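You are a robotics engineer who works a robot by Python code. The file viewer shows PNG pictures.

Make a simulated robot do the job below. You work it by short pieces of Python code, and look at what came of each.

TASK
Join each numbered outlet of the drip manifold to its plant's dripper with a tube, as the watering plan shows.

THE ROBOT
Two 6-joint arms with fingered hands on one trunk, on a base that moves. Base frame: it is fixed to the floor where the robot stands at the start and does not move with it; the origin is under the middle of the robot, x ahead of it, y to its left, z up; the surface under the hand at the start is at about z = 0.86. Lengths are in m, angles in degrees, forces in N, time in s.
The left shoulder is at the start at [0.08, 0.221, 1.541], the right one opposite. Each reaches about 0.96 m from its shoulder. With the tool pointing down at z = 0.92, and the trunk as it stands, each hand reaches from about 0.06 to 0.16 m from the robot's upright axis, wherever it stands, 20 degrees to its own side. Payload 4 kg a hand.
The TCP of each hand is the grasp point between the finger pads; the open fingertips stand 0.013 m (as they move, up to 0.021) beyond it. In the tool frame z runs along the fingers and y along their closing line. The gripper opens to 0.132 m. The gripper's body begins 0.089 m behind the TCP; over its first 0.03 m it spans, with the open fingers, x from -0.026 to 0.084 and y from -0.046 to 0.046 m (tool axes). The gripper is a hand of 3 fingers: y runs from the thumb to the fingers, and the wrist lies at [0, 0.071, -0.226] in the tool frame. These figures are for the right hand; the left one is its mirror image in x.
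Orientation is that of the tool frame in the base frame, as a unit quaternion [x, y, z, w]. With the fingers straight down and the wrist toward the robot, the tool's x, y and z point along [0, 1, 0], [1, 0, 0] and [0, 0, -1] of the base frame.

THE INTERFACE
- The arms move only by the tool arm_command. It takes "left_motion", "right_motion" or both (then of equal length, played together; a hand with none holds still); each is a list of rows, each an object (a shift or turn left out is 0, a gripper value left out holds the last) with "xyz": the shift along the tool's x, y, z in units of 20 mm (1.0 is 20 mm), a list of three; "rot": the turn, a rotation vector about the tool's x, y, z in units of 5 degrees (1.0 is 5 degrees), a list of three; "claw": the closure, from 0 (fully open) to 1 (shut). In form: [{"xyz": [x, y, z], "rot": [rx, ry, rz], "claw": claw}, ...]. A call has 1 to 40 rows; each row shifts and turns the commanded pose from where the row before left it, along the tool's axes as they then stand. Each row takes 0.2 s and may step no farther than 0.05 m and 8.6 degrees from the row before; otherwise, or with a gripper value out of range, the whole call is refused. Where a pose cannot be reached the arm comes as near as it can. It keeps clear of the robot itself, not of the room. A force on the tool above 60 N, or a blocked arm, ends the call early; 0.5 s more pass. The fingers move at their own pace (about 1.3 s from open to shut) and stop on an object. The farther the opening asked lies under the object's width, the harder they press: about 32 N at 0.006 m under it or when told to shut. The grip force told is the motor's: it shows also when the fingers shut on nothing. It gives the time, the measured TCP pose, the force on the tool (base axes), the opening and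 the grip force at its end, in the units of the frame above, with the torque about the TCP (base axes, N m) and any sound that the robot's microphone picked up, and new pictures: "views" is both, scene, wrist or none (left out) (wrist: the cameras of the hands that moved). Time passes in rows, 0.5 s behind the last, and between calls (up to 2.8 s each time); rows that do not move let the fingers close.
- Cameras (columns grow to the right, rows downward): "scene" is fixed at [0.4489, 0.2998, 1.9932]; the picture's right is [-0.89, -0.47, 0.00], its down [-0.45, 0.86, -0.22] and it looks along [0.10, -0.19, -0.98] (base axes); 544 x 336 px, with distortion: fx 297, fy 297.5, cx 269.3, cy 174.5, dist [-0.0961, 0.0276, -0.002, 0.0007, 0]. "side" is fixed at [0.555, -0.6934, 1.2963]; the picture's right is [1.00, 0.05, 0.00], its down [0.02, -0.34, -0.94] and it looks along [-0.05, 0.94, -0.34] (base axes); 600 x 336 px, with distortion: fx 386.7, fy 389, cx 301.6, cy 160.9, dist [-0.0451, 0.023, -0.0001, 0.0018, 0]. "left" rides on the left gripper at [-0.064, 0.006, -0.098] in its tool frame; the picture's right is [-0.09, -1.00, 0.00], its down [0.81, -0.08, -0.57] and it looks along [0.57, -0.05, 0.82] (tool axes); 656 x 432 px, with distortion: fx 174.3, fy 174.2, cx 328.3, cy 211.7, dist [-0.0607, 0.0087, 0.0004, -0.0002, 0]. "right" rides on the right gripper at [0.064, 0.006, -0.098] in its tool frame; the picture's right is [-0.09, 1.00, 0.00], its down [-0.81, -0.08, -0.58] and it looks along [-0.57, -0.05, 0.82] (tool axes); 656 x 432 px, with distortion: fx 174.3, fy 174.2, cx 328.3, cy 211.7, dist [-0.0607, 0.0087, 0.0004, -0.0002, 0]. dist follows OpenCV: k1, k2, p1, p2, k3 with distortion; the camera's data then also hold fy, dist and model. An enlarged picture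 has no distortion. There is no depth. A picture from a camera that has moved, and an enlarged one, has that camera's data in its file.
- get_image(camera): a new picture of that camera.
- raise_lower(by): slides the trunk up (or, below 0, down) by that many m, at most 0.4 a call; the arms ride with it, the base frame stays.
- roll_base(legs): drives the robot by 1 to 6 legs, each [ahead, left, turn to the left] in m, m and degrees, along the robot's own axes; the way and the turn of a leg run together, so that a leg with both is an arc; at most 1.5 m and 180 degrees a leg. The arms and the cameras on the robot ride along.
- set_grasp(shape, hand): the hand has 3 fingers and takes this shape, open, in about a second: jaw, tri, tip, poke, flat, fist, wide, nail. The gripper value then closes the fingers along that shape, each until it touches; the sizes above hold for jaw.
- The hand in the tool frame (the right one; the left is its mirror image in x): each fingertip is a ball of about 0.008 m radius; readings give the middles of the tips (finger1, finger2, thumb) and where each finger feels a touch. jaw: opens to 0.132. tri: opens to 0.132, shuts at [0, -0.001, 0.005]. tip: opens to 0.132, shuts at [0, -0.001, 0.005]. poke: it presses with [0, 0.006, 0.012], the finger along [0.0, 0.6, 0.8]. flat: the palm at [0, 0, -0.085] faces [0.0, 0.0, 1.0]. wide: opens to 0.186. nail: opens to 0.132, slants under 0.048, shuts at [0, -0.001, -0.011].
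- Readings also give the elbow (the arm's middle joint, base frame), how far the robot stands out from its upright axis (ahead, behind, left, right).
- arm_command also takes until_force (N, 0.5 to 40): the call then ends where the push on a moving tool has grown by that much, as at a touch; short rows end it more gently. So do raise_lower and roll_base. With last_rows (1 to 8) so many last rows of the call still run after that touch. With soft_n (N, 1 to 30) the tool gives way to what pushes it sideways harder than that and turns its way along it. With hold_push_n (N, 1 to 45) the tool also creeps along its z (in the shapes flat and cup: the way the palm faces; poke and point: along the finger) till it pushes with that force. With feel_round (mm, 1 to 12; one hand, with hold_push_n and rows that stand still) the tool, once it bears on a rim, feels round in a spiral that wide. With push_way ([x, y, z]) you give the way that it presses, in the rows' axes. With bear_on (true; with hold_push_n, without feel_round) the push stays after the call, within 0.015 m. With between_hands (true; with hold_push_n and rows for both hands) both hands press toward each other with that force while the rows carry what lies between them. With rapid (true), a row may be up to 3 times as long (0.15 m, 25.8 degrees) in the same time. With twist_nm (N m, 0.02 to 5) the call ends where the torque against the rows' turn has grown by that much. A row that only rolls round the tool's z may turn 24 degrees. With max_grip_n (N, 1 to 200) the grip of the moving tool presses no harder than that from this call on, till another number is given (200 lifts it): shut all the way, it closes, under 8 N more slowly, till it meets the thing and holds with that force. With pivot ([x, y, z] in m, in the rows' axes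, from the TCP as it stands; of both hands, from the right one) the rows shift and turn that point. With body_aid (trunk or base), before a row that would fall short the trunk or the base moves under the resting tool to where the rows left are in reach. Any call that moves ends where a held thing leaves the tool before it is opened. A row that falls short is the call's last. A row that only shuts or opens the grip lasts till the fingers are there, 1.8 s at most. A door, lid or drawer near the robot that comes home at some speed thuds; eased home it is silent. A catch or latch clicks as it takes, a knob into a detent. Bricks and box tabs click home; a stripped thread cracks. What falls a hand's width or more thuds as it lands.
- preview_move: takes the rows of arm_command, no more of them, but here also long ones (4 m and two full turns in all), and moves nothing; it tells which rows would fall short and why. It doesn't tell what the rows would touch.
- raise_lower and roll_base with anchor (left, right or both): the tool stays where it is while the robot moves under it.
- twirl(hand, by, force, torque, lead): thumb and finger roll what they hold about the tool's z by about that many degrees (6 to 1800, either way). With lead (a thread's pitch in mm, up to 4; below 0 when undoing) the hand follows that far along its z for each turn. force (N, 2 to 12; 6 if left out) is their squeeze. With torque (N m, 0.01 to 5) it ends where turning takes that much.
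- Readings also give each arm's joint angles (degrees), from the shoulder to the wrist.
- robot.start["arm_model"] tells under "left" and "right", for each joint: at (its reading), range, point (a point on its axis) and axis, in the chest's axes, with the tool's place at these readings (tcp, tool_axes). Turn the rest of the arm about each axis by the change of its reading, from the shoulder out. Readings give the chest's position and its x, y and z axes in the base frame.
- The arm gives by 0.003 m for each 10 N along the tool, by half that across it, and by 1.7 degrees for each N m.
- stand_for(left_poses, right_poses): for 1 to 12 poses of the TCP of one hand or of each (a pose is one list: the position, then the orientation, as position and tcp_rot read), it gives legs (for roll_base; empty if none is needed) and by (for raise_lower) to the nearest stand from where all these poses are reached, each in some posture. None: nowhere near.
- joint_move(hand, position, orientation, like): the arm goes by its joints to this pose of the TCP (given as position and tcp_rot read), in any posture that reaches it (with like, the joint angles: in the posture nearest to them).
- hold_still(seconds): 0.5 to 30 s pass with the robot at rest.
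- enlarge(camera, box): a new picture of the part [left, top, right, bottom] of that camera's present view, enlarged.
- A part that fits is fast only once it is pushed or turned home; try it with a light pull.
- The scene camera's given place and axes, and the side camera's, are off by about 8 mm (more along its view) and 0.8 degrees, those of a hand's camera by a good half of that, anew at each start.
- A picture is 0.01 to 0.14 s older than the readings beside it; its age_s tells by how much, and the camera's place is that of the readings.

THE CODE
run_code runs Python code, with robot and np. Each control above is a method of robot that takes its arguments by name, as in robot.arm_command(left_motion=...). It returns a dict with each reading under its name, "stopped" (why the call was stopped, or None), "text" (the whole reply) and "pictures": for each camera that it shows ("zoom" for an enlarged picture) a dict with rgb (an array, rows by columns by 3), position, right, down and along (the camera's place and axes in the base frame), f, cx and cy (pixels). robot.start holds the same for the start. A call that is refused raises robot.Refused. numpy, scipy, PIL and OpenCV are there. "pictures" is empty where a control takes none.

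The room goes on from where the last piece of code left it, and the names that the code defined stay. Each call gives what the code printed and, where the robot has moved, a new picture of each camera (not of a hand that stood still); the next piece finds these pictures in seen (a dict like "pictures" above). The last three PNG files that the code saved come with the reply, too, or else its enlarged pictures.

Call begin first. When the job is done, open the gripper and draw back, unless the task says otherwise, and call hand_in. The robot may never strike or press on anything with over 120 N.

Request:
begin()

```text
The code runs in /workdir/runs/start0.
time: 0.0
left_position: [0.7283, 0.2212, 1.0107]
left_tcp_rot: [0.685, 0.685, 0.174, 0.175]
left_force: [-0.2, -0.3, -0.4]
left_wrist_torque: [-0.02, -0.03, -0.02]
left_finger_gap: 0.132
left_finger_force: 0.2
left_shape: jaw
left_fingertips: [[-0.0123, 0.0742, 0.0054], [0.012, 0.0737, 0.0052], [-0.0008, -0.0746, 0.0044]]
left_joint angles: [0.0, 36.7, 0.0, 56.7, 0.0, -104.5, 0.0]
left_elbow: [0.3368, 0.2203, 1.2639]
right_position: [0.5961, 0.0229, 0.9846]
right_tcp_rot: [0.707, 0.707, -0.001, -0.001]
right_force: [-0.2, -0.6, 0.2]
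right_wrist_torque: [-0.01, 0.04, 0.0]
right_finger_gap: 0.1318
right_finger_force: 0.0
right_shape: jaw
right_fingertips: [[0.011, 0.074, 0.0046], [-0.0118, 0.0745, 0.0042], [0.0004, -0.0751, 0.0034]]
right_joint angles: [-22.6, 47.4, 0.0, 31.8, 15.9, -115.9, 24.9]
right_elbow: [0.3589, -0.1033, 1.3151]
trunk travel left (down, up): [-0.794, 0.046]
robot x, y, heading: [0.0015, 0.003, 0.1]
stands out: [0.807, 0.29, 0.294, 0.313]
chest position: [0.0055, 0.0003, 1.5424]
chest axes: [[1.0, 0.0, -0.0037], [0.0, 1.0, -0.0007], [0.0037, 0.0007, 1.0]]
at 0 s; pictures: scene, right, left, side
```

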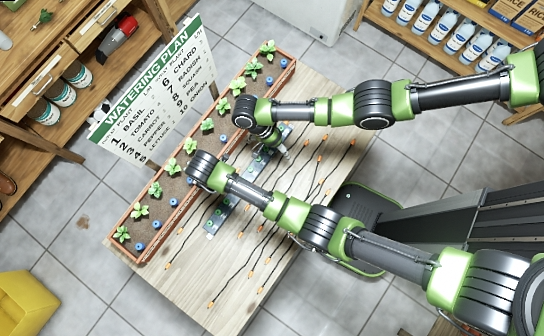

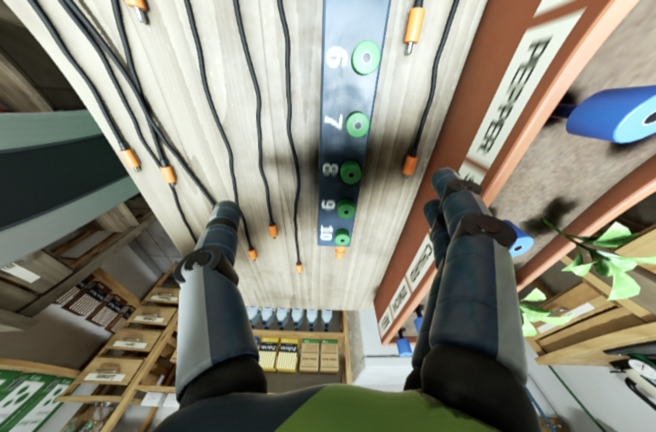

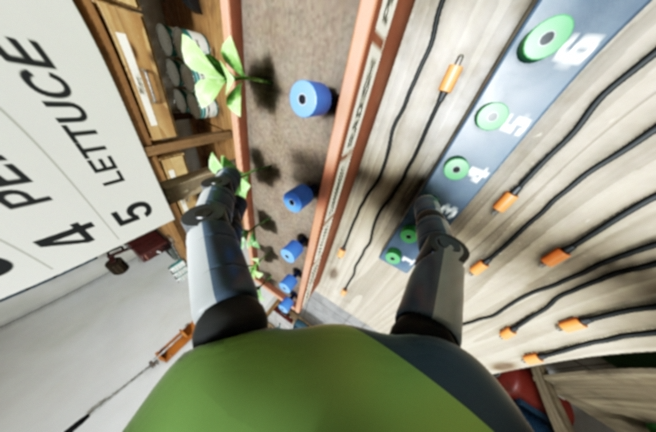

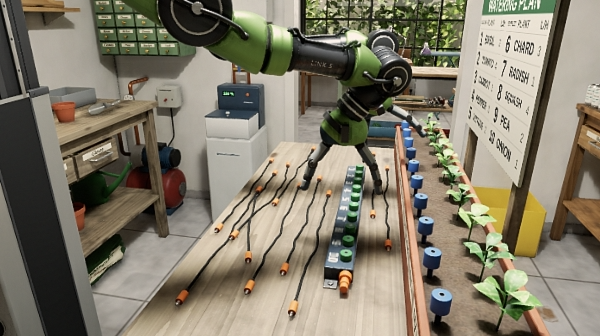

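```python
import cv2, json
from PIL import Image
print({k:(v if k not in('pictures','text') else None) for k,v in robot.start.items()})
for k,p in robot.start['pictures'].items():
    print(k,{a:b for a,b in p.items() if a!='rgb'})
robot.enlarge(camera='scene',box=[80,10,230,180])
robot.enlarge(camera='side',box=[440,0,600,200])
robot.enlarge(camera='scene',box=[90,130,370,336])
```

```text
{'stopped': None, 'text': None, 'time': 0.0, 'left_position': [0.7283, 0.2212, 1.0107], 'left_tcp_rot': [0.685, 0.685, 0.174, 0.175], 'left_force': [-0.2, -0.3, -0.4], 'left_wrist_torque': [-0.02, -0.03, -0.02], 'left_finger_gap': 0.132, 'left_finger_force': 0.2, 'left_shape': 'jaw', 'left_fingertips': [[-0.0123, 0.0742, 0.0054], [0.012, 0.0737, 0.0052], [-0.0008, -0.0746, 0.0044]], 'left_joint angles': [0.0, 36.7, 0.0, 56.7, 0.0, -104.5, 0.0], 'left_elbow': [0.3368, 0.2203, 1.2639], 'right_position': [0.5961, 0.0229, 0.9846], 'right_tcp_rot': [0.707, 0.707, -0.001, -0.001], 'right_force': [-0.2, -0.6, 0.2], 'right_wrist_torque': [-0.01, 0.04, 0.0], 'right_finger_gap': 0.1318, 'right_finger_force': 0.0, 'right_shape': 'jaw', 'right_fingertips': [[0.011, 0.074, 0.0046], [-0.0118, 0.0745, 0.0042], [0.0004, -0.0751, 0.0034]], 'right_joint angles': [-22.6, 47.4, 0.0, 31.8, 15.9, -115.9, 24.9], 'right_elbow': [0.3589, -0.1033, 1.3151], 'trunk travel left (down, up)': [-0.794, 0.046], 'robot x, y, heading': [0.0015, 0.003, 0.1], 'stands out': [0.807, 0.29, 0.294, 0.313], 'chest position': [0.0055, 0.0003, 1.5424], 'chest axes': [[1.0, 0.0, -0.0037], [0.0, 1.0, -0.0007], [0.0037, 0.0007, 1.0]], 'pictures': None, 'arm_model': {'left': {'at': [-0.01, 36.67, 0.0, 56.65, 0.0, -104.53, 0.0], 'range': [[-107.0, 107.0], [-66.0, 124.0], [0.0, 0.0], [2.0, 147.0], [-164.0, 164.0], [-115.0, 115.0], [-172.0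, 172.0]], 'point': [[0.074, 0.2197, 0.1042], [0.0744, 0.2197, 0.0006], [0.1419, 0.2198, -0.0894], [0.3298, 0.2199, -0.2766], [0.4414, 0.2199, -0.3077], [0.6735, 0.2199, -0.2934], [0.6601, 0.2199, -0.3621]], 'axis': [[-0.0037, -0.0007, 1.0], [-0.0001, -1.0, -0.0007], [0.0, 0.0, 0.0], [-0.0001, -1.0, -0.0007], [-0.9981, 0.0001, -0.0616], [-0.0001, -1.0, -0.0008], [0.1908, -0.0008, 0.9816]], 'slides': [False, False, False, False, False, False, False], 'tcp': [0.721, 0.2201, -0.525], 'tool_axes': [[0.0001, 1.0, 0.0008], [0.8746, -0.0005, 0.4848], [0.4848, 0.0006, -0.8746]]}, 'right': {'at': [-22.65, 47.37, 0.0, 31.84, 15.91, -115.93, 24.86], 'range': [[-107.0, 107.0], [-66.0, 124.0], [0.0, 0.0], [2.0, 147.0], [-164.0, 164.0], [-115.0, 115.0], [-172.0, 172.0]], 'point': [[0.074, -0.222, 0.1039], [0.0744, -0.2219, 0.0003], [0.151, -0.19, -0.0756], [0.3535, -0.1056, -0.2247], [0.4464, -0.0669, -0.2821], [0.6574, 0.021, -0.3249], [0.6127, 0.0211, -0.3788]], 'axis': [[0.0037, 0.0007, -1.0], [0.385, -0.9229, 0.0008], [0.0, 0.0, 0.0], [0.385, -0.9229, 0.0008], [0.9072, 0.3783, -0.1838], [0.3238, -0.9071, -0.2688], [-0.6382, 0.0003, -0.7699]], 'slides': [False, False, False, False, False, False, False], 'tcp': [0.588, 0.0212, -0.5509], 'tool_axes': [[-0.0002, 1.0, 0.0005], [1.0, 0.0002, 0.006], [0.006, 0.0005, -1.0]]}}}
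scene {'position': array([0.4489, 0.2998, 1.9932]), 'right': array([-0.8851, -0.4655,  0.    ]), 'down': array([-0.4545,  0.8642, -0.2159]), 'along': array([ 0.1005, -0.191 , -0.9764]), 'f': 297.0, 'cx': 269.3, 'cy': 174.5, 'fy': 297.5, 'dist': array([-0.0961,  0.0276, -0.002 ,  0.0007,  0.    ]), 'model': 'radial', 'age_s': 0.026}
right {'position': array([0.6005, 0.0869, 1.0846]), 'right': array([ 0.9958, -0.0911, -0.0011]), 'down': array([-0.0739, -0.8142,  0.5759]), 'along': array([-0.0534, -0.5735, -0.8175]), 'f': 174.3, 'cx': 328.3, 'cy': 211.7, 'fy': 174.2, 'dist': array([-0.0607,  0.0087,  0.0004, -0.0002,  0.    ]), 'model': 'radial', 'age_s': 0.017}
left {'position': array([0.6864, 0.1578, 1.0986]), 'right': array([-0.875 , -0.0928, -0.4752]), 'down': array([-0.3404,  0.8158,  0.4675]), 'along': array([ 0.3444,  0.5708, -0.7453]), 'f': 174.3, 'cx': 328.3, 'cy': 211.7, 'fy': 174.2, 'dist': array([-0.0607,  0.0087,  0.0004, -0.0002,  0.    ]), 'model': 'radial', 'age_s': 0.027}
side {'position': array([ 0.555 , -0.6934,  1.2963]), 'right': array([0.9987, 0.0514, 0.    ]), 'down': array([ 0.0176, -0.3415, -0.9397]), 'along': array([-0.0483,  0.9385, -0.3419]), 'f': 386.7, 'cx': 301.6, 'cy': 160.9, 'fy': 389.0, 'dist': array([-0.0451,  0.023 , -0.0001,  0.0018,  0.    ]), 'model': 'radial', 'age_s': 0.031}
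at 0 s; pictures: 002_zoom.png, 003_zoom.png, 004_zoom.png
```

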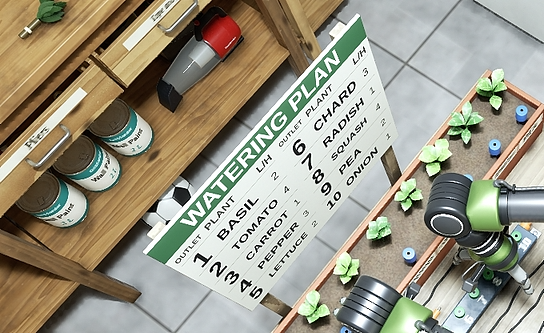

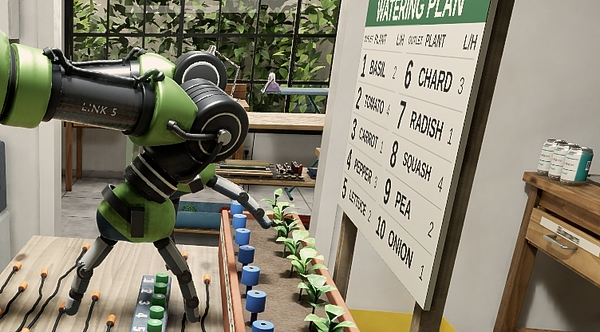

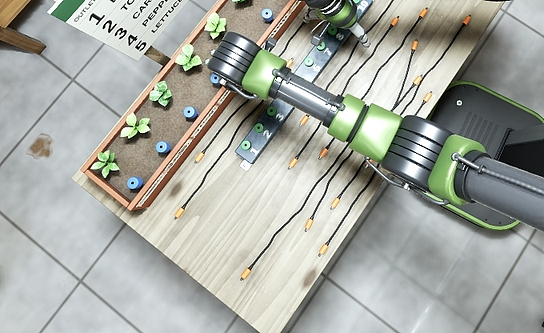

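```python
robot.enlarge(camera='side',box=[160,220,360,336])
robot.enlarge(camera='side',box=[300,220,500,336])
robot.enlarge(camera='right',box=[320,0,480,110])
```

```text
at 0 s; pictures: 005_zoom.png, 006_zoom.png, 007_zoom.png
```

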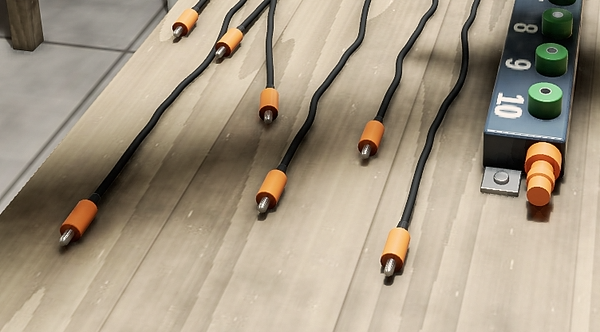

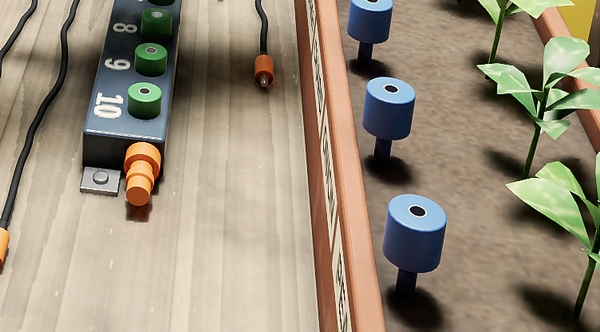

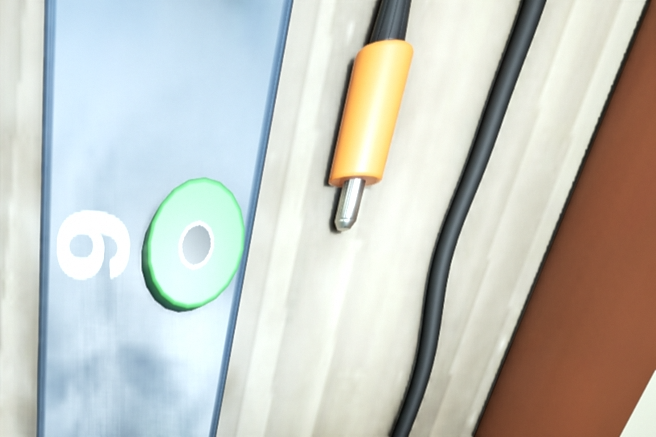

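```python
import time
from scipy.spatial.transform import Rotation as Rot, Slerp
from scipy.optimize import least_squares
np.set_printoptions(precision=4,suppress=True,linewidth=160)
S={'r':robot.start}
def upd(r):
    if 'right_position' in r or 'left_position' in r:
        d=dict(S['r']); d.update(r); S['r']=d
    return r
def pose(h):
    r=S['r']; return np.array(r[h+'_position']),Rot.from_quat(r[h+'_tcp_rot']).as_matrix()
r=upd(robot.set_grasp(shape='tip',hand='right'))
print(r['text'])
robot.get_image(camera='right')
robot.enlarge(camera='side',box=[270,90,410,210])
for sh in ['tri','nail','jaw']:
    r=upd(robot.set_grasp(shape=sh,hand='right'))
    print(sh,r['right_fingertips'],r['right_finger_gap'])
```

```text
time: 0.9
left_position: [0.7279, 0.221, 1.0104]
left_tcp_rot: [0.686, 0.685, 0.173, 0.175]
left_force: [-0.4, -0.2, 0.6]
left_wrist_torque: [0.0, 0.05, 0.04]
left_finger_gap: 0.132
left_finger_force: 0.0
left_shape: jaw
left_fingertips: [[-0.0123, 0.0742, 0.0054], [0.012, 0.0737, 0.0052], [-0.0008, -0.0746, 0.0044]]
left_joint angles: [0.0, 36.7, 0.0, 56.6, 0.0, -104.6, 0.0]
left_elbow: [0.3368, 0.2203, 1.2639]
right_position: [0.5961, 0.023, 0.9846]
right_tcp_rot: [0.707, 0.707, -0.002, -0.001]
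right_force: [0.2, 0.2, 0.1]
right_wrist_torque: [-0.01, -0.01, 0.01]
right_finger_gap: 0.1318
right_finger_force: 0.1
right_shape: tip
right_fingertips: [[0.011, 0.074, 0.0046], [-0.0118, 0.0745, 0.0042], [0.0004, -0.0751, 0.0034]]
right_joint angles: [-22.7, 47.6, 0.0, 31.4, 15.9, -115.8, 24.8]
right_elbow: [0.3607, -0.1037, 1.3159]
trunk travel left (down, up): [-0.794, 0.046]
robot x, y, heading: [0.0015, 0.003, 0.1]
stands out: [0.807, 0.29, 0.294, 0.313]
chest position: [0.0055, 0.0003, 1.5424]
chest axes: [[1.0, 0.0, -0.0037], [0.0, 1.0, -0.0007], [0.0037, 0.0007, 1.0]]
tri [[0.011, 0.074, 0.0046], [-0.0118, 0.0745, 0.0042], [0.0004, -0.0751, 0.0034]] 0.1318
nail [[0.011, 0.074, 0.0046], [-0.0118, 0.0745, 0.0042], [0.0004, -0.0751, 0.0034]] 0.1318
jaw [[0.011, 0.074, 0.0046], [-0.0118, 0.0745, 0.0042], [0.0004, -0.0751, 0.0034]] 0.1318
at 4 s; pictures: scene, side, 010_zoom.png
```

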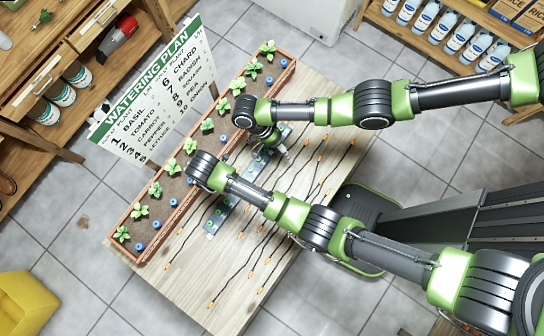

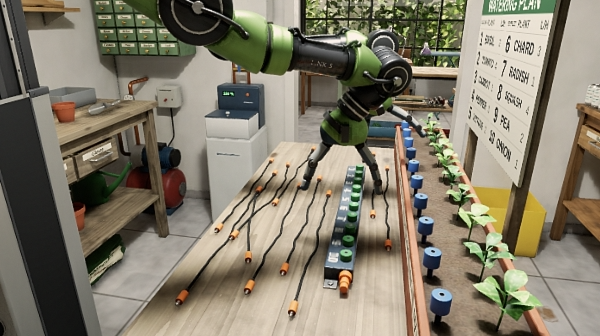

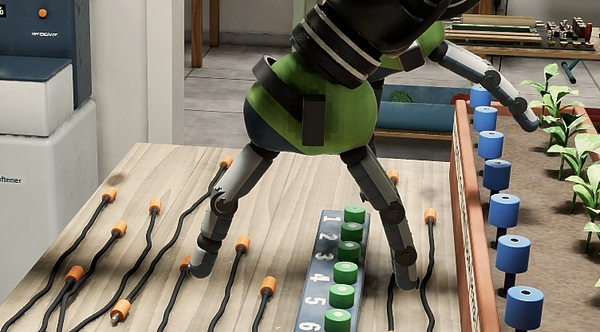

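```python
lib=r'''
import numpy as np, cv2, time
from PIL import Image, ImageDraw
from scipy.spatial.transform import Rotation as Rot, Slerp
from scipy.optimize import least_squares
def unit(v):
    v=np.array(v,float); return v/np.linalg.norm(v)
def rv(v): return Rot.from_rotvec(np.array(v,float)).as_matrix()
def rvd(ax,deg): return rv(unit(ax)*np.radians(deg))
def logR(R): return Rot.from_matrix(R).as_rotvec()
def quat(R): return Rot.from_matrix(R).as_quat().tolist()
def ortho(M):
    u,s,vt=np.linalg.svd(M); return u@vt
def brief(r,h):
    print('t',r.get('time'),'stop',r.get('stopped'),h,'p',r[h+'_position'],'F',r[h+'_force'],'T',r[h+'_wrist_torque'],'gap',r[h+'_finger_gap'],'gf',r[h+'_finger_force'],'q',r[h+'_joint angles'])
    for k in r:
        if 'sound' in k or 'touch' in k or 'heard' in k: print('   ',k,r[k])
def claw(h,c,n=1,**kw):
    return upd(robot.arm_command(**{h+'_motion':[{'claw':float(c)}]*n},**kw))
def rows_between(p0,R0,p1,R1,step=0.03,astep=6.0,nmin=1):
    w=logR(R0.T@R1); n=int(max(nmin,np.ceil(np.linalg.norm(p1-p0)/step-1e-9),np.ceil(np.degrees(np.linalg.norm(w))/astep-1e-9)))
    rows=[];R=R0.copy()
    for i in range(n):
        rows.append({'xyz':(R.T@(p1-p0)/n/0.02).tolist(),'rot':(np.degrees(w)/n/5).tolist()})
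        R=R@rv(w/n)
    return rows
AM=robot.start['arm_model']
JI=[0,1,3,4,5,6]
def fk(h,q,links=False):
    m=AM[h]; T=np.eye(4); pts=[]; axs=[]
    for i in range(7):
        if i==2:
            pts.append(T[:3,:3]@np.array(m['point'][i])+T[:3,3]); axs.append(np.zeros(3)); continue
        a=unit(m['axis'][i]); p=np.array(m['point'][i]); 
        pts.append(T[:3,:3]@p+T[:3,3]); axs.append(T[:3,:3]@a)
        th=np.radians(q[i]-m['at'][i]); K=np.array([[0,-a[2],a[1]],[a[2],0,-a[0]],[-a[1],a[0],0]])
        R=np.eye(3)+np.sin(th)*K+(1-np.cos(th))*K@K
        A=np.eye(4);A[:3,:3]=R;A[:3,3]=p-R@p;T=T@A
    P=T[:3,:3]@np.array(m['tcp'])+T[:3,3]; R=T[:3,:3]@TA[h]
    return (P,R,np.array(pts),np.array(axs)) if links else (P,R)
TA={h:ortho(np.array(AM[h]['tool_axes']).T) for h in ('left','right')}
def chest():
    r=S['r']; return np.array(r['chest position']),ortho(np.array(r['chest axes']).T)
'''
open('lib1.py','w').write(lib); exec(lib)
for sh in ['jaw','tri','tip','nail']:
    upd(robot.set_grasp(shape=sh,hand='right'))
    for c in [0.7,0.9,1.0]:
        r=claw('right',c)
        print(sh,c,r['right_fingertips'],r['right_finger_gap'],r['right_finger_force'])
        if c==0.9 and sh!='tri':
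            robot.enlarge(camera='right',box=[228,130,428,330])
upd(robot.set_grasp(shape='jaw',hand='right'))
```

```text
jaw 0.7 [[0.0114, 0.028, 0.0053], [-0.0118, 0.0285, 0.0049], [0.0, -0.029, 0.0038]] 0.0387 0.0
jaw 0.9 [[0.0119, 0.0137, 0.0052], [-0.0119, 0.0143, 0.0044], [0.0003, -0.0162, 0.0045]] 0.0145 0.1
jaw 1.0 [[0.0121, 0.0001, 0.0019], [-0.0121, 0.0004, 0.0022], [0.0005, 0.0008, 0.0005]] 0.0 32.7
tri 0.7 [[0.0123, 0.0283, 0.0047], [-0.0125, 0.028, 0.0054], [0.0003, -0.0288, 0.0045]] 0.0393 0.0
tri 0.9 [[0.012, 0.0138, 0.0047], [-0.0117, 0.0138, 0.0052], [0.0, -0.0151, 0.0039]] 0.0128 0.0
tri 1.0 [[0.0122, -0.0014, 0.0024], [-0.0117, -0.0016, 0.0018], [0.0002, 0.001, -0.0007]] 0.0002 31.4
tip 0.7 [[0.0125, 0.028, 0.0047], [-0.0122, 0.0283, 0.0053], [0.0007, -0.0291, 0.0042]] 0.04 0.1
tip 0.9 [[0.0114, 0.0139, 0.0051], [-0.0121, 0.0139, 0.0042], [0.0, -0.0152, 0.0039]] 0.0126 0.0
tip 1.0 [[0.0122, 0.0001, 0.0032], [-0.012, 0.0001, 0.0031], [-0.0003, 0.0022, -0.0015]] 0.0001 31.6
nail 0.7 [[0.0116, 0.0277, -0.0106], [-0.0122, 0.0276, -0.0108], [0.0001, -0.0291, -0.0123]] 0.0398 0.0
nail 0.9 [[0.0123, 0.0143, -0.0108], [-0.0114, 0.0144, -0.0118], [-0.0007, -0.0148, -0.0119]] 0.0125 0.1
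nail 1.0 [[0.0116, 0.0007, -0.0142], [-0.0116, 0.0012, -0.0148], [-0.0003, 0.0003, -0.0168]] 0.0 31.9
at 28 s; pictures: scene, side, 018_zoom.png, 027_zoom.png, 032_zoom.png
```

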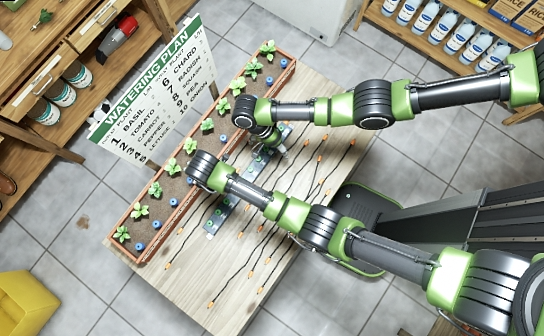

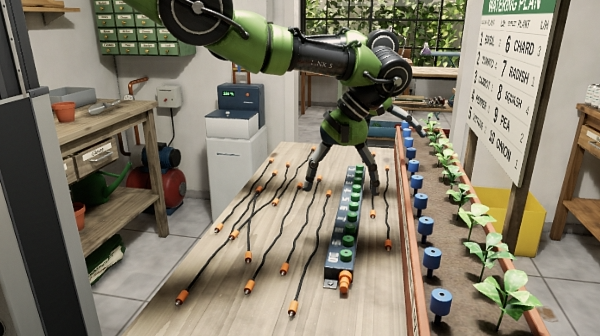

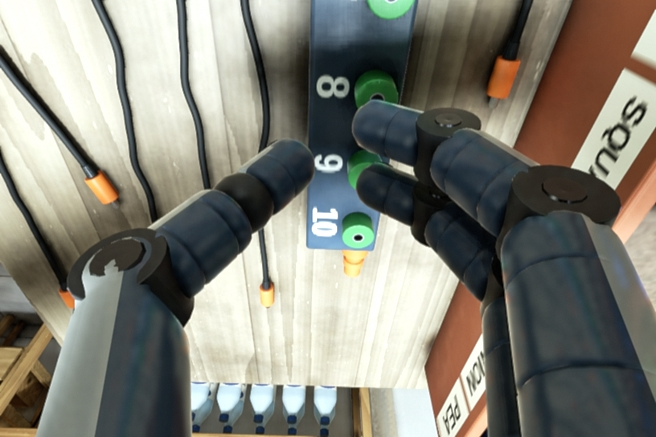

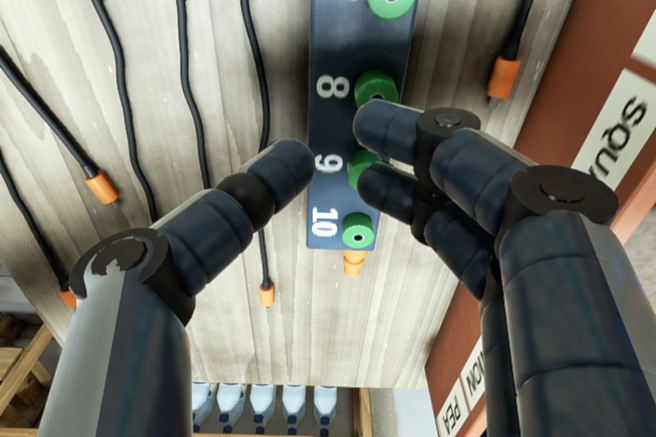

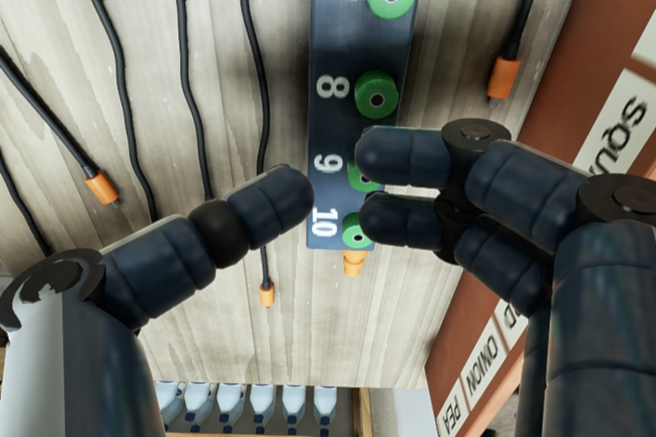

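```python
lib=r'''
LIM={h:np.array(AM[h]['range']) for h in AM}
def ik1(h,p,R,q0,iters=60):
    # p,R in chest frame
    q=np.array(q0,float); lo,hi=LIM[h][:,0],LIM[h][:,1]
    for it in range(iters):
        P,Q,pts,axs=fk(h,q,True)
        e=np.r_[p-P,0.3*logR(R@Q.T)]
        if np.linalg.norm(e)<1e-4: break
        J=np.array([np.r_[np.cross(axs[i],P-pts[i]),0.3*axs[i]] for i in JI]).T
        dq=np.degrees(J.T@np.linalg.solve(J@J.T+1e-4*np.eye(6),e))
        m=np.abs(dq).max()
        if m>25: dq*=25/m
        q[JI]+=dq; q=np.clip(q,lo,hi)
        if m<0.01: break
    P,Q=fk(h,q)
    return q,np.linalg.norm(np.r_[p-P,0.3*logR(R@Q.T)])
def to_chest(p,R,ch=None):
    c,C=ch if ch is not None else chest()
    return C.T@(np.array(p)-c),C.T@R
def ik_all(h,p,R,ch=None):
    pc,Rc=to_chest(p,R,ch); sols=[]
    for q5 in (-120,-40,40,120):
        for q6 in (-60,60):
            for q7 in (-110,0,110):
                q,e=ik1(h,pc,Rc,[0,20,0,70,q5,q6,q7],30)
                if e<5e-4 and not any(np.abs(q-s).max()<3 for s in sols): sols.append(q)
    return sols
def margin(h,q):
    return min(min(q[i]-LIM[h][i,0],LIM[h][i,1]-q[i]) for i in JI)
def qnow(h): return np.array(S['r'][h+'_joint angles'])
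def track(h,p1,R1,p0=None,R0=None,q0=None,ch=None,n=None):
    if p0 is None: p0,R0=pose(h)
    q=qnow(h) if q0 is None else np.array(q0)
    w=logR(R0.T@R1); n=n or int(max(2,np.linalg.norm(p1-p0)/0.03,np.degrees(np.linalg.norm(w))/6)); worst=0; mm=999; jump=0
    for i in range(1,n+1):
        pc,Rc=to_chest(p0+(p1-p0)*i/n,R0@rv(w*i/n),ch)
        qn,e=ik1(h,pc,Rc,q); jump=max(jump,np.abs(qn-q).max()); q=qn; worst=max(worst,e); mm=min(mm,margin(h,q))
    return q,worst,mm,jump
def move(h,p=None,R=None,c=None,step=0.03,astep=6.0,nmin=1,extra=0,check=True,**kw):
    p0,R0=pose(h); p=p0 if p is None else np.array(p,float); R=R0 if R is None else R
    if check:
        q,w,mm,j=track(h,p,R)
        if w>0.004: raise Exception('path not reachable %s %s %s'%(q,w,mm))
    rows=rows_between(p0,R0,p,R,step,astep,nmin)
    if c is not None:
        for x in rows: x['claw']=float(c)
    rows+= [{'xyz':[0,0,0]}]*extra
    for i in range(0,len(rows),40):
        r=upd(robot.arm_command(**{h+'_motion':rows[i:i+40]},**kw))
        if r['stopped']: print('STOPPED',r['stopped']); break
    return r
def Rzx(z,x):
    z=unit(z); x=np.array(x,float); x=unit(x-z*(x@z)); return np.array([x,np.cross(z,x),z]).T
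def camK(P):
    return np.array([[P['f'],0,P['cx']],[0,P.get('fy',P['f']),P['cy']],[0,0,1.]]),np.array(P.get('dist',np.zeros(5)),float)
def camR(P): return ortho(np.array([P['right'],P['down'],P['along']]).T)
def rays(P,uv):
    K,D=camK(P); uv=np.array(uv,float).reshape(-1,1,2)
    n=cv2.undistortPointsIter(uv,K,D,None,None,(3,50,1e-8)).reshape(-1,2)
    d=np.c_[n,np.ones(len(n))]@camR(P).T
    return d/np.linalg.norm(d,axis=1)[:,None]
def onz(P,uv,z):
    d=rays(P,uv); o=np.array(P['position']); return o+d*((z-o[2])/d[:,2])[:,None]
def proj(P,X):
    K,D=camK(P); X=(np.array(X,float).reshape(-1,3)-P['position'])@camR(P)
    return cv2.projectPoints(X,np.zeros(3),np.zeros(3),K,D)[0].reshape(-1,2)
def tri(obs):
    A=np.zeros((3,3));b=np.zeros(3)
    for P,uv in obs:
        d=rays(P,uv)[0]; M=np.eye(3)-np.outer(d,d); A+=M; b+=M@P['position']
    return np.linalg.solve(A,b)
def save(name,img): Image.fromarray(np.ascontiguousarray(img).astype(np.uint8)).save(name)
'''
open('lib2.py','w').write(lib); exec(lib)
P0=robot.start['pictures']
print('out6',tri([(P0['right'],(366,57)),(P0['left'],(547,37))]))
print('out1',tri([(P0['scene'],(210,222)),(P0['side'],(360,166))]))
print('out10',tri([(P0['right'],(342,238)),(P0['side'],(346,253))]))
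print('dripper last',tri([(P0['scene'],(283,63)),(P0['side'],(441,292))]))
print('dripper first',tri([(P0['scene'],(139,246)),(P0['side'],(405,123))]))
print(onz(P0['scene'],[(103,243),(222,345),(381,103),(300,60)],0.86))
r=claw('right',0)
print(r['pictures'].keys())
```

```text
out6 [0.6342 0.1092 0.8988]
out1 [0.669  0.3446 0.906 ]
out10 [ 0.6042 -0.0898  0.9012]
dripper last [ 0.7056 -0.3046  0.9911]
dripper first [0.8254 0.5266 0.987 ]
[[ 1.0062  0.6153  0.86  ]
 [ 0.4248  0.71    0.86  ]
 [ 0.293  -0.4118  0.86  ]
 [ 0.6839 -0.4324  0.86  ]]
dict_keys([])
at 29 s; pictures: scene, right, side
```

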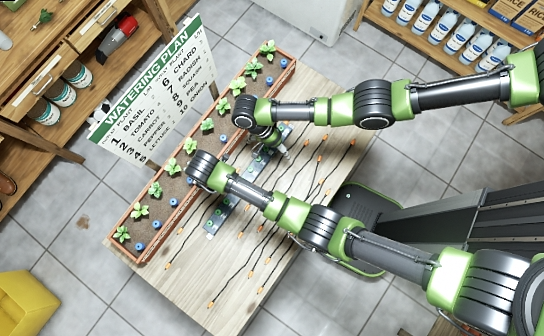

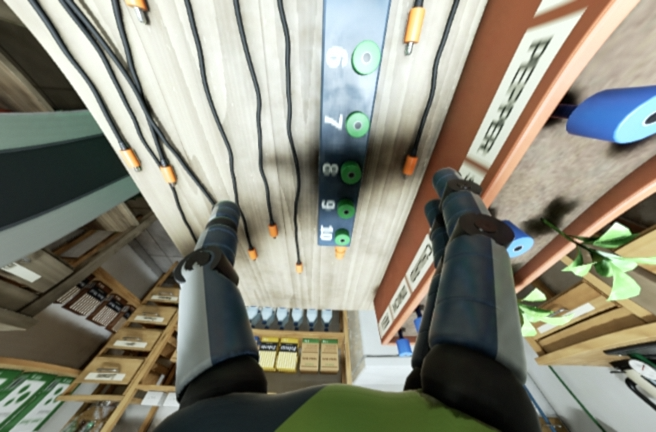

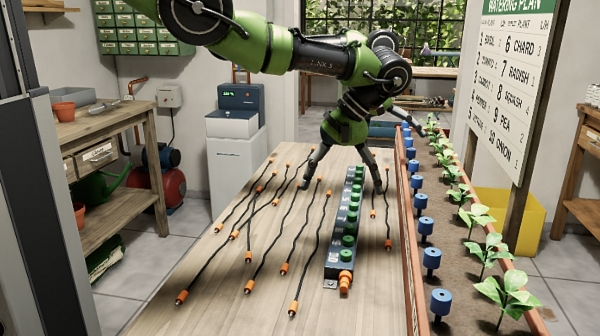

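```python
def Rh(h,yaw,pitch):
    # tool z at heading yaw, pitched down by pitch; camera on top
    z=np.array([np.cos(np.radians(yaw))*np.cos(np.radians(pitch)),np.sin(np.radians(yaw))*np.cos(np.radians(pitch)),-np.sin(np.radians(pitch))])
    up=np.array([np.cos(np.radians(yaw))*np.sin(np.radians(pitch)),np.sin(np.radians(yaw))*np.sin(np.radians(pitch)),np.cos(np.radians(pitch))])
    return Rzx(z,up if h=='right' else -up)
for h,p,yaw,pit in [('right',[0.45,-0.3,1.15],0,45),('right',[0.45,-0.3,1.15],-30,30),('right',[0.62,0.0,0.92],-30,0),('right',[0.62,0.0,0.92],0,0),('right',[0.62,0.0,0.92],-60,0),('right',[0.5,0.0,0.87],0,90),('right',[0.5,0.0,0.87],-90,90),('right',[0.5,0.0,0.87],90,90),('left',[0.5,0.5,1.15],0,45),('left',[0.5,0.5,1.15],30,30)]:
    R=Rh(h,yaw,pit)
    print(h,p,yaw,pit,[np.round(s).tolist() for s in ik_all(h,p,R)],track(h,np.array(p),R))
for h in ('left','right'):
    P,R,pts,axs=fk(h,qnow(h),True)
    print((pts-P)@R, axs@R)
```

```text
right [0.45, -0.3, 1.15] 0 45 [[35.0, -14.0, 0.0, 135.0, -121.0, 102.0, -119.0], [35.0, -14.0, 0.0, 135.0, 59.0, -102.0, 61.0]] (array([  35.3177,  -14.3979,    0.    ,  134.6638,   58.9962, -102.2413,   60.9889]), np.float64(0.06489851506589679), np.float64(0.0), np.float64(16.858642321693964))
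right [0.45, -0.3, 1.15] -30 30 [[14.0, -32.0, 0.0, 138.0, -143.0, 47.0, -108.0], [14.0, -32.0, 0.0, 138.0, 37.0, -47.0, 72.0]] (array([ 14.2408, -32.3362,   0.    , 138.2603,  36.5641, -47.3927,  72.025 ]), np.float64(0.04260607683863198), np.float64(0.0), np.float64(15.52703065702918))
right [0.62, 0.0, 0.92] -30 0 [] (array([ -47.168 ,   36.9089,    0.    ,    2.    , -143.2029,  -66.873 ,  172.    ]), np.float64(0.4542823411921704), np.float64(0.0), np.float64(89.90626474127697))
right [0.62, 0.0, 0.92] 0 0 [[-26.0, 16.0, 0.0, 29.0, -20.0, 48.0, 104.0], [-26.0, 16.0, 0.0, 29.0, 160.0, -48.0, -76.0]] (array([-25.6192,  15.63  ,   0.    ,  28.5893, 160.3051, -47.5082, -76.4129]), np.float64(9.725537196406433e-05), np.float64(0.8612748727368285), np.float64(20.95323013070214))
right [0.62, 0.0, 0.92] -60 0 [] (array([ -48.3777,   27.3747,    0.    ,   27.    , -108.8704,  -69.378 ,  165.9429]), np.float64(0.32692958638868747), np.float64(0.0), np.float64(28.049625401433886))
right [0.5, 0.0, 0.87] 0 90 [[-20.0, 12.0, 0.0, 70.0, 40.0, -71.0, 100.0], [-20.0, 12.0, 0.0, 70.0, -140.0, 71.0, -80.0]] (array([-19.7529,  11.768 ,   0.    ,  69.8287,  39.8005, -70.907 ,  99.8662]), np.float64(1.096543752232617e-05), np.float64(2.836795222762433), np.float64(6.067046490638873))
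right [0.5, 0.0, 0.87] -90 90 [[-32.0, 6.0, 0.0, 77.0, -26.0, -51.0, -137.0], [-32.0, 6.0, 0.0, 77.0, 154.0, 51.0, 43.0]] (array([-32.9127,  10.3914,   0.    ,  74.8412, -25.8471, -52.971 , 172.    ]), np.float64(0.2769716393931807), np.float64(0.0), np.float64(9.077076100670013))
right [0.5, 0.0, 0.87] 90 90 [[-24.0, 31.0, 0.0, 40.0, 16.0, -108.0, 24.0], [-24.0, 31.0, 0.0, 40.0, -164.0, 108.0, -156.0]] (array([ -24.2965,   31.2512,    0.    ,   39.9848,   16.1355, -107.9383,   24.167 ]), np.float64(4.610876147031379e-05), np.float64(2.0792957819550395), np.float64(4.540488105357383))
left [0.5, 0.5, 1.15] 0 45 [[53.0, 12.0, 0.0, 106.0, -115.0, 115.0, -129.0], [53.0, 12.0, 0.0, 105.0, 65.0, -115.0, 51.0]] (array([  53.3792,   12.2309,    0.    ,  105.4818,   64.5277, -115.    ,   50.7902]), np.float64(0.014018149649202234), np.float64(0.0), np.float64(6.783573910249231))
left [0.5, 0.5, 1.15] 30 30 [[48.0, -7.0, 0.0, 119.0, -122.0, 76.0, -127.0], [48.0, -7.0, 0.0, 119.0, 58.0, -76.0, 53.0]] (array([ 48.4895,  -6.5127,   0.    , 119.2477,  57.7445, -75.8664,  52.7648]), np.float64(1.593603692088391e-05), np.float64(8.62269226992558), np.float64(7.11992616522037))
[[ 0.     -0.262  -0.8635]
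 [-0.0001 -0.3117 -0.7726]
 [-0.     -0.2961 -0.6612]
 [-0.0001 -0.2219 -0.4066]
 [-0.0001 -0.1393 -0.3254]
 [-0.      0.0707 -0.2256]
 [-0.0001  0.0257 -0.172 ]] [[ 0.0001  0.4802 -0.8772]
 [-1.      0.0001 -0.0001]
 [ 0.      0.      0.    ]
 [-1.      0.0001 -0.0001]
 [-0.0001 -0.9033 -0.4289]
 [-1.      0.      0.    ]
 [-0.      0.6428 -0.766 ]]
[[-0.2429 -0.5112 -0.6572]
 [-0.2428 -0.5113 -0.5536]
 [-0.2109 -0.4348 -0.4777]
 [-0.1264 -0.2324 -0.3285]
 [-0.0878 -0.1399 -0.2702]
 [-0.0001  0.0708 -0.2256]
 [-0.      0.0257 -0.1719]] [[ 0.0004 -0.001   1.    ]
 [-0.9231  0.3846  0.0007]
 [ 0.      0.      0.    ]
 [-0.9231  0.3846  0.0007]
 [ 0.3776  0.9059  0.1918]
 [-0.9078  0.3213  0.2697]
 [ 0.     -0.6428  0.766 ]]
at 29 s; pictures: none, as the robot has not moved
```

```python
r=move('left',[0.5,0.55,1.15],Rh('left',30,30)); brief(r,'left')
print(track('right',np.array([0.56,-0.2,1.08]),Rh('right',-10,35)))
r=move('right',[0.56,-0.2,1.08],Rh('right',-10,35)); brief(r,'right')
print(pose('right')[1],Rh('right',-10,35))
```

```text
t 33.9 stop None left p [0.4966, 0.5489, 1.1517] F [0.2, 0.5, 0.4] T [0.03, -0.01, 0.0] gap 0.132 gf 0.0 q [54.2, -1.5, 0.0, 114.6, 60.6, -80.2, 50.1]
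(array([  3.5822, -13.9647,   0.    , 117.0031,  44.185 , -54.7007,  65.1769]), np.float64(0.02537255809713085), np.float64(0.0), np.float64(12.265971363448987))
Traceback (most recent call last):
  File "code7", line 4, in <module>
    r=move('right',[0.56,-0.2,1.08],Rh('right',-10,35)); brief(r,'right')
Exception: path not reachable [  3.5822 -13.9647   0.     117.0031  44.185  -54.7007  65.1769] 0.02537255809713085 0.0
at 34 s; pictures: scene, left, side
```

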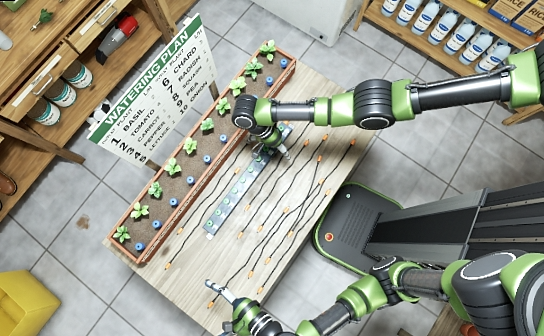

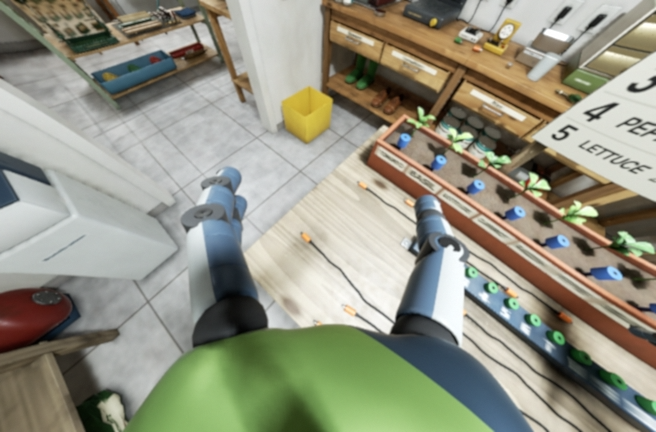

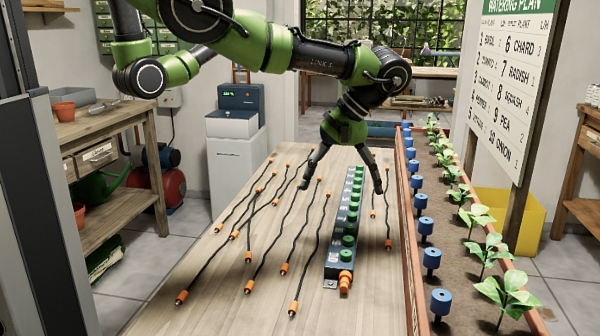

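```python
p1=np.array([0.52,-0.1,1.0]);R1=Rh('right',10,70)
print(track('right',p1,R1))
r=move('right',p1,R1); brief(r,'right')
r=move('right',[0.45,-0.5,1.10],Rh('right',-40,35)); brief(r,'right')
Z=[]
for box in [[100,130,280,336],[200,40,380,246]]:
    Z.append(robot.enlarge(camera='scene',box=box)['pictures']['zoom'])
print({k:v for k,v in Z[0].items() if k!='rgb'},Z[0]['rgb'].shape)
```

```text
(array([ -5.5163,   0.1064,   0.    , 103.6705,  41.4641, -88.1148,  82.7297]), np.float64(0.01936653087341948), np.float64(0.0), np.float64(10.100617993123734))
Traceback (most recent call last):
  File "code8", line 4, in <module>
    r=move('right',p1,R1); brief(r,'right')
Exception: path not reachable [ -5.5163   0.1064   0.     103.6705  41.4641 -88.1148  82.7297] 0.01936653087341948 0.0
at 34 s; pictures: none, as the robot has not moved
```

```python
p0,R0=pose('right')
R1=rvd([0,1,0],-25)@R0; p1=np.array([0.57,-0.02,1.02])
print(track('right',p1,R1))
r=move('right',p1,R1); brief(r,'right')
p2=np.array([0.45,-0.5,1.10]);R2=Rh('right',-40,35)
print(track('right',p2,R2))
r=move('right',p2,R2); brief(r,'right')
Z=[]
for box in [[100,130,280,336],[200,40,380,246]]:
    Z.append(robot.enlarge(camera='scene',box=box)['pictures']['zoom'])
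print({k:v for k,v in Z[0].items() if k!='rgb'},Z[0]['rgb'].shape)
```

```text
(array([ -23.4543,   19.7996,    0.    ,   85.3358,    6.771 , -115.    ,   26.1002]), np.float64(0.04211971695926025), np.float64(0.0), np.float64(19.397598368238686))
Traceback (most recent call last):
  File "code9", line 5, in <module>
    r=move('right',p1,R1); brief(r,'right')
Exception: path not reachable [ -23.4543   19.7996    0.       85.3358    6.771  -115.       26.1002] 0.04211971695926025 0.0
at 34 s; pictures: none, as the robot has not moved
```

```python
lib=r'''
def fkw(h,q,ch=None):
    c,C=ch if ch is not None else chest(); P,R=fk(h,q); return c+C@P,C@R
def ik_near(h,p,R,q0=None,ch=None):
    q0=qnow(h) if q0 is None else np.array(q0)
    s=ik_all(h,p,R,ch)
    if not s: return None
    return min(s,key=lambda q:np.abs(q-q0).sum())
def jpath(h,qs,p1=None,R1=None,step=0.035,astep=7.0):
    # dense joint interpolation from the present joints, corrected to measured start / asked end
    qs=[qnow(h)]+[np.array(q,float) for q in qs]; Q=[qs[0]]
    for a,b in zip(qs[:-1],qs[1:]):
        n=int(max(2,np.abs(b-a).max()/0.5))
        Q+= [a+(b-a)*i/n for i in range(1,n+1)]
    T=[fkw(h,q) for q in Q]; p0,R0=pose(h)
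    d0=p0-T[0][0]; w0=logR(R0@T[0][1].T)
    d1=(np.array(p1)-T[-1][0]) if p1 is not None else d0; w1=logR(R1@T[-1][1].T) if R1 is not None else w0
    N=len(T)-1
    T=[(T[i][0]+d0+(d1-d0)*i/N, rv(w0+(w1-w0)*i/N)@T[i][1]) for i in range(N+1)]
    out=[T[0]];last=0
    for i in range(1,N+1):
        if i==N or np.linalg.norm(T[i+1][0]-out[-1][0])>step or np.degrees(np.linalg.norm(logR(out[-1][1].T@T[i+1][1])))>astep or np.abs(Q[i+1]-Q[last]).max()>10:
            out.append(T[i]); last=i
    return out
def rows_of(path):
    return [{'xyz':(Ra.T@(pb-pa)/0.02).tolist(),'rot':(np.degrees(logR(Ra.T@Rb))/5).tolist()} for (pa,Ra),(pb,Rb) in zip(path[:-1],path[1:])]
def run_path(h,path,c=None,extra=0,**kw):
    rows=rows_of(path)
    if c is not None:
        for x in rows: x['claw']=float(c)
    rows+=[{'xyz':[0,0,0]}]*extra
    for i in range(0,len(rows),40):
        r=upd(robot.arm_command(**{h+'_motion':rows[i:i+40]},**kw))
        if r['stopped']: print('STOPPED',r['stopped']); break
    return r
def show_path(path,k=3):
    for p,R in path[::k]+[path[-1]]:
        print(np.round(p,3),'z',np.round(R[:,2],2),'tips z',round(p[2]+0.075*R[2,1],3),round(p[2]-0.075*R[2,1],3))
'''
open('lib3.py','w').write(lib); exec(lib)
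p2=np.array([0.45,-0.5,1.10]);R2=Rh('right',-40,35)
q=ik_near('right',p2,R2); print(q)
path=jpath('right',[q],p2,R2); show_path(path)
print(robot.preview_move(right_motion=rows_of(path))['text'])
```

```text
[ 49.4387 -14.1275   0.     120.5088  52.4068 -68.3977  56.4044]
[0.596 0.023 0.985] z [-0. -0. -1.] tips z 0.985 0.985
[ 0.637 -0.06   0.958] z [ 0.15  0.07 -0.99] tips z 0.967 0.948
[ 0.655 -0.153  0.947] z [ 0.32  0.07 -0.95] tips z 0.963 0.93
[ 0.649 -0.247  0.952] z [ 0.47  0.   -0.88] tips z 0.971 0.933
[ 0.619 -0.337  0.973] z [ 0.58 -0.11 -0.81] tips z 0.992 0.955
[ 0.567 -0.414  1.01 ] z [ 0.64 -0.26 -0.72] tips z 1.025 0.996
[ 0.502 -0.472  1.059] z [ 0.65 -0.42 -0.64] tips z 1.066 1.052
[ 0.45 -0.5   1.1 ] z [ 0.63 -0.53 -0.57] tips z 1.1 1.1
[ 0.45 -0.5   1.1 ] z [ 0.63 -0.53 -0.57] tips z 1.1 1.1
every row is in reach
right fingertips at the last pose, as now bent (base frame): [[0.408, -0.566, 1.107], [0.397, -0.557, 1.088], [0.498, -0.447, 1.099]]
at 34 s; pictures: scene, side
```

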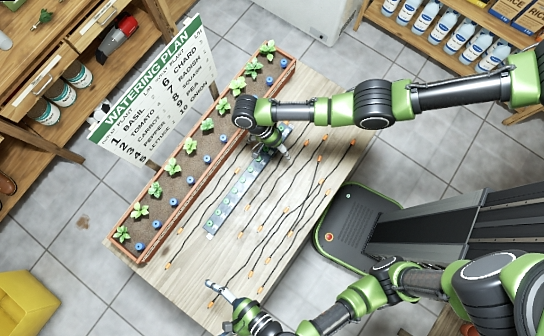

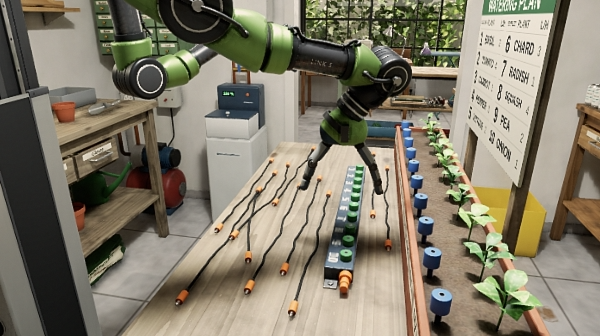

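```python
path=jpath('right',[[-15,15,0,100,25,-108,45],q],p2,R2); show_path(path,2)
```

```text
[0.596 0.023 0.985] z [-0. -0. -1.] tips z 0.985 0.985
[0.621 0.013 0.991] z [ 0.17  0.05 -0.98] tips z 1.003 0.979
[ 0.629 -0.003  1.014] z [ 0.34  0.08 -0.94] tips z 1.037 0.991
[ 0.62  -0.025  1.053] z [ 0.49  0.1  -0.86] tips z 1.084 1.022
[ 0.61  -0.068  1.081] z [ 0.6   0.09 -0.79] tips z 1.115 1.048
[ 0.615 -0.132  1.077] z [ 0.64  0.05 -0.77] tips z 1.108 1.045
[ 0.612 -0.196  1.075] z [ 0.68 -0.01 -0.74] tips z 1.103 1.046
[ 0.6   -0.259  1.075] z [ 0.7  -0.09 -0.71] tips z 1.1 1.05
[ 0.58  -0.32   1.077] z [ 0.72 -0.17 -0.67] tips z 1.098 1.057
[ 0.553 -0.377  1.082] z [ 0.72 -0.27 -0.64] tips z 1.097 1.066
[ 0.518 -0.429  1.088] z [ 0.7  -0.37 -0.62] tips z 1.097 1.078
[ 0.476 -0.476  1.095] z [ 0.66 -0.47 -0.59] tips z 1.099 1.092
[ 0.45 -0.5   1.1 ] z [ 0.63 -0.53 -0.57] tips z 1.1 1.1
[ 0.45 -0.5   1.1 ] z [ 0.63 -0.53 -0.57] tips z 1.1 1.1
at 34 s; pictures: none, as the robot has not moved
```

```python
r=run_path('right',path); brief(r,'right')
Z=[]
for box in [[100,200,300,336],[150,120,350,256],[200,40,400,176]]:
    Z.append(robot.enlarge(camera='scene',box=box)['pictures']['zoom'])
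print({k:v for k,v in Z[0].items() if k!='rgb'},Z[0]['rgb'].shape)
```

```text
t 39.7 stop None right p [0.4475, -0.5008, 1.1004] F [-0.2, 0.1, 0.4] T [-0.02, -0.01, 0.02] gap 0.1321 gf 0.0 q [50.5, -14.5, 0.0, 121.3, 53.1, -69.4, 56.2]
{'position': array([0.4489, 0.2998, 1.9932]), 'right': array([-0.8851, -0.4655,  0.    ]), 'down': array([-0.4545,  0.8642, -0.2159]), 'along': array([ 0.1005, -0.191 , -0.9764]), 'f': 677.6, 'cx': 440.8, 'cy': -58.4, 'age_s': 0.042} (333, 544, 3)
at 40 s; pictures: scene, right, side, 043_zoom.png, 044_zoom.png, 045_zoom.png
```

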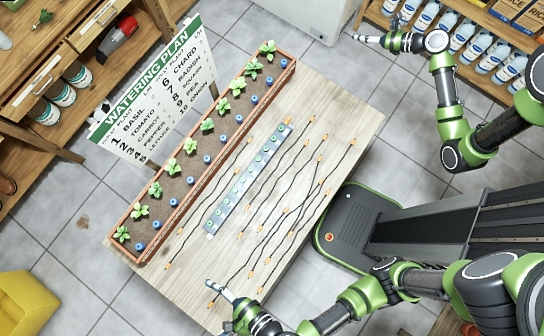

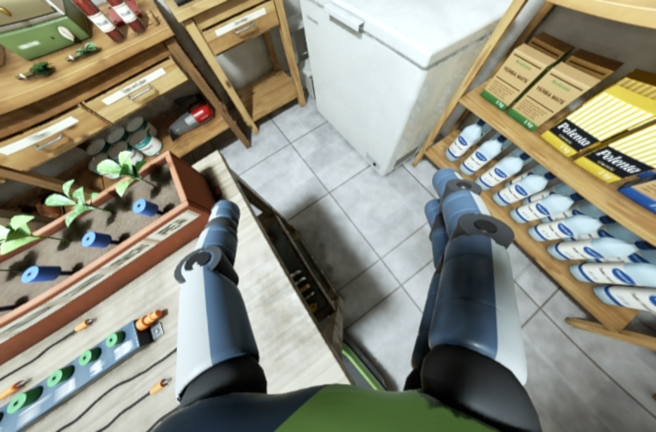

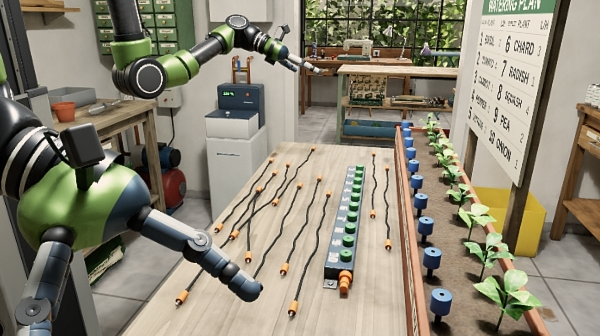

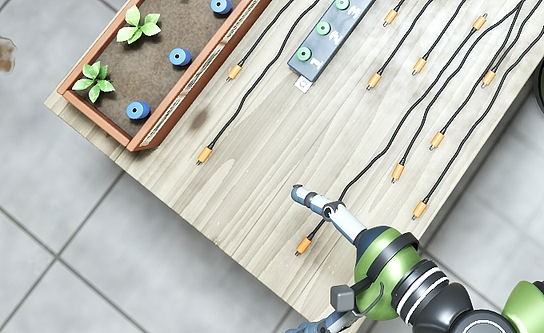

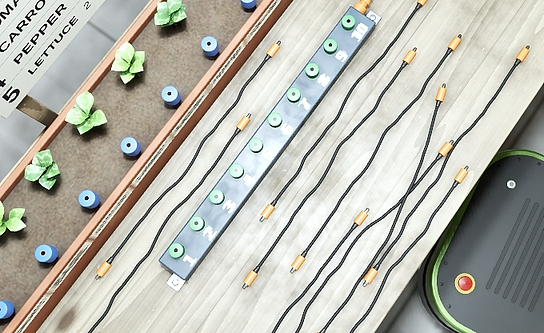

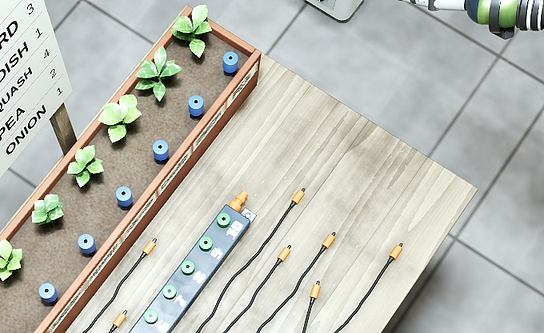

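```python
r=move('left',[0.38,0.72,1.15],Rh('left',55,30)); brief(r,'left')
lib=r'''
TH=np.radians(-8.2)
def Tf():
    return np.array([np.cos(TH),np.sin(TH),0]),np.array([-np.sin(TH),np.cos(TH),0])
def W(a,b,z):
    A,B=Tf(); return a*A+b*B+np.array([0,0,z])
def AB(p):
    A,B=Tf(); p=np.array(p); return np.stack([p@A,p@B,p[...,2]],-1)
def zoom(cam,box): return robot.enlarge(camera=cam,box=[int(round(b)) for b in box])['pictures']['zoom']
def mosaic(Zs,a0=0.28,a1=0.92,b0=-0.42,b1=0.82,z=0.866,res=0.0008):
    A,B=Tf(); bs=np.arange(b1,b0,-res); as_=np.arange(a1,a0,-res)
    X=(as_[:,None,None]*A+bs[None,:,None]*B+np.array([0,0,z])).reshape(-1,3)
    out=np.zeros((len(as_),len(bs),3),np.uint8); best=np.full((len(as_),len(bs)),-1.0)
    for P in Zs:
        Xc=(X-P['position'])@camR(P); H,Wd=P['rgb'].shape[:2]
        if 'dist' in P: uv=proj(P,X)
        else: uv=Xc[:,:2]/Xc[:,2:]*P['f']+[P['cx'],P['cy']]
        uv=uv.reshape(len(as_),len(bs),2).astype(np.float32)
        m=np.minimum(np.minimum(uv[...,0],Wd-1-uv[...,0]),np.minimum(uv[...,1],H-1-uv[...,1]))
        im=cv2.remap(P['rgb'],uv[...,0],uv[...,1],cv2.INTER_CUBIC)
        k=(m>best)&(m>0); out[k]=im[k]; best[k]=m[k]
    return out,(a1,b1,res)
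def grid(img,g,step=0.1):
    a1,b1,res=g; im=Image.fromarray(img); d=ImageDraw.Draw(im)
    for a in np.arange(0,1.2,step):
        y=(a1-a)/res; d.line([(0,y),(12,y)],fill=(255,0,0)); d.text((14,y-5),'%.2f'%a,fill=(255,0,0))
    for b in np.arange(-0.6,1.0,step):
        x=(b1-b)/res; d.line([(x,0),(x,12)],fill=(255,0,0)); d.text((x-10,14),'%.2f'%b,fill=(255,0,0))
    return np.array(im)
TILES=[[100,200,236,284],[150,252,286,336],[130,140,266,224],[220,190,356,274],[170,85,306,169],[255,125,391,209],[225,40,361,124],[270,75,406,159]]
def table_map(name='map.png',**kw):
    Zs=[zoom('scene',b) for b in TILES]
    img,g=mosaic(Zs,**kw); save(name,grid(img,g)); return img,g,Zs
'''
open('lib4.py','w').write(lib); exec(lib)
img,g,Zs=table_map()
img0,g0,Zs0=img,g,Zs
```

```text
t 41.7 stop None left p [0.3768, 0.7184, 1.1489] F [-0.7, -0.3, -0.1] T [-0.03, 0.0, 0.0] gap 0.132 gf 0.0 q [71.5, 4.7, 0.0, 107.3, 56.7, -74.2, 53.3]
at 42 s; pictures: scene, left, side, map.png
```

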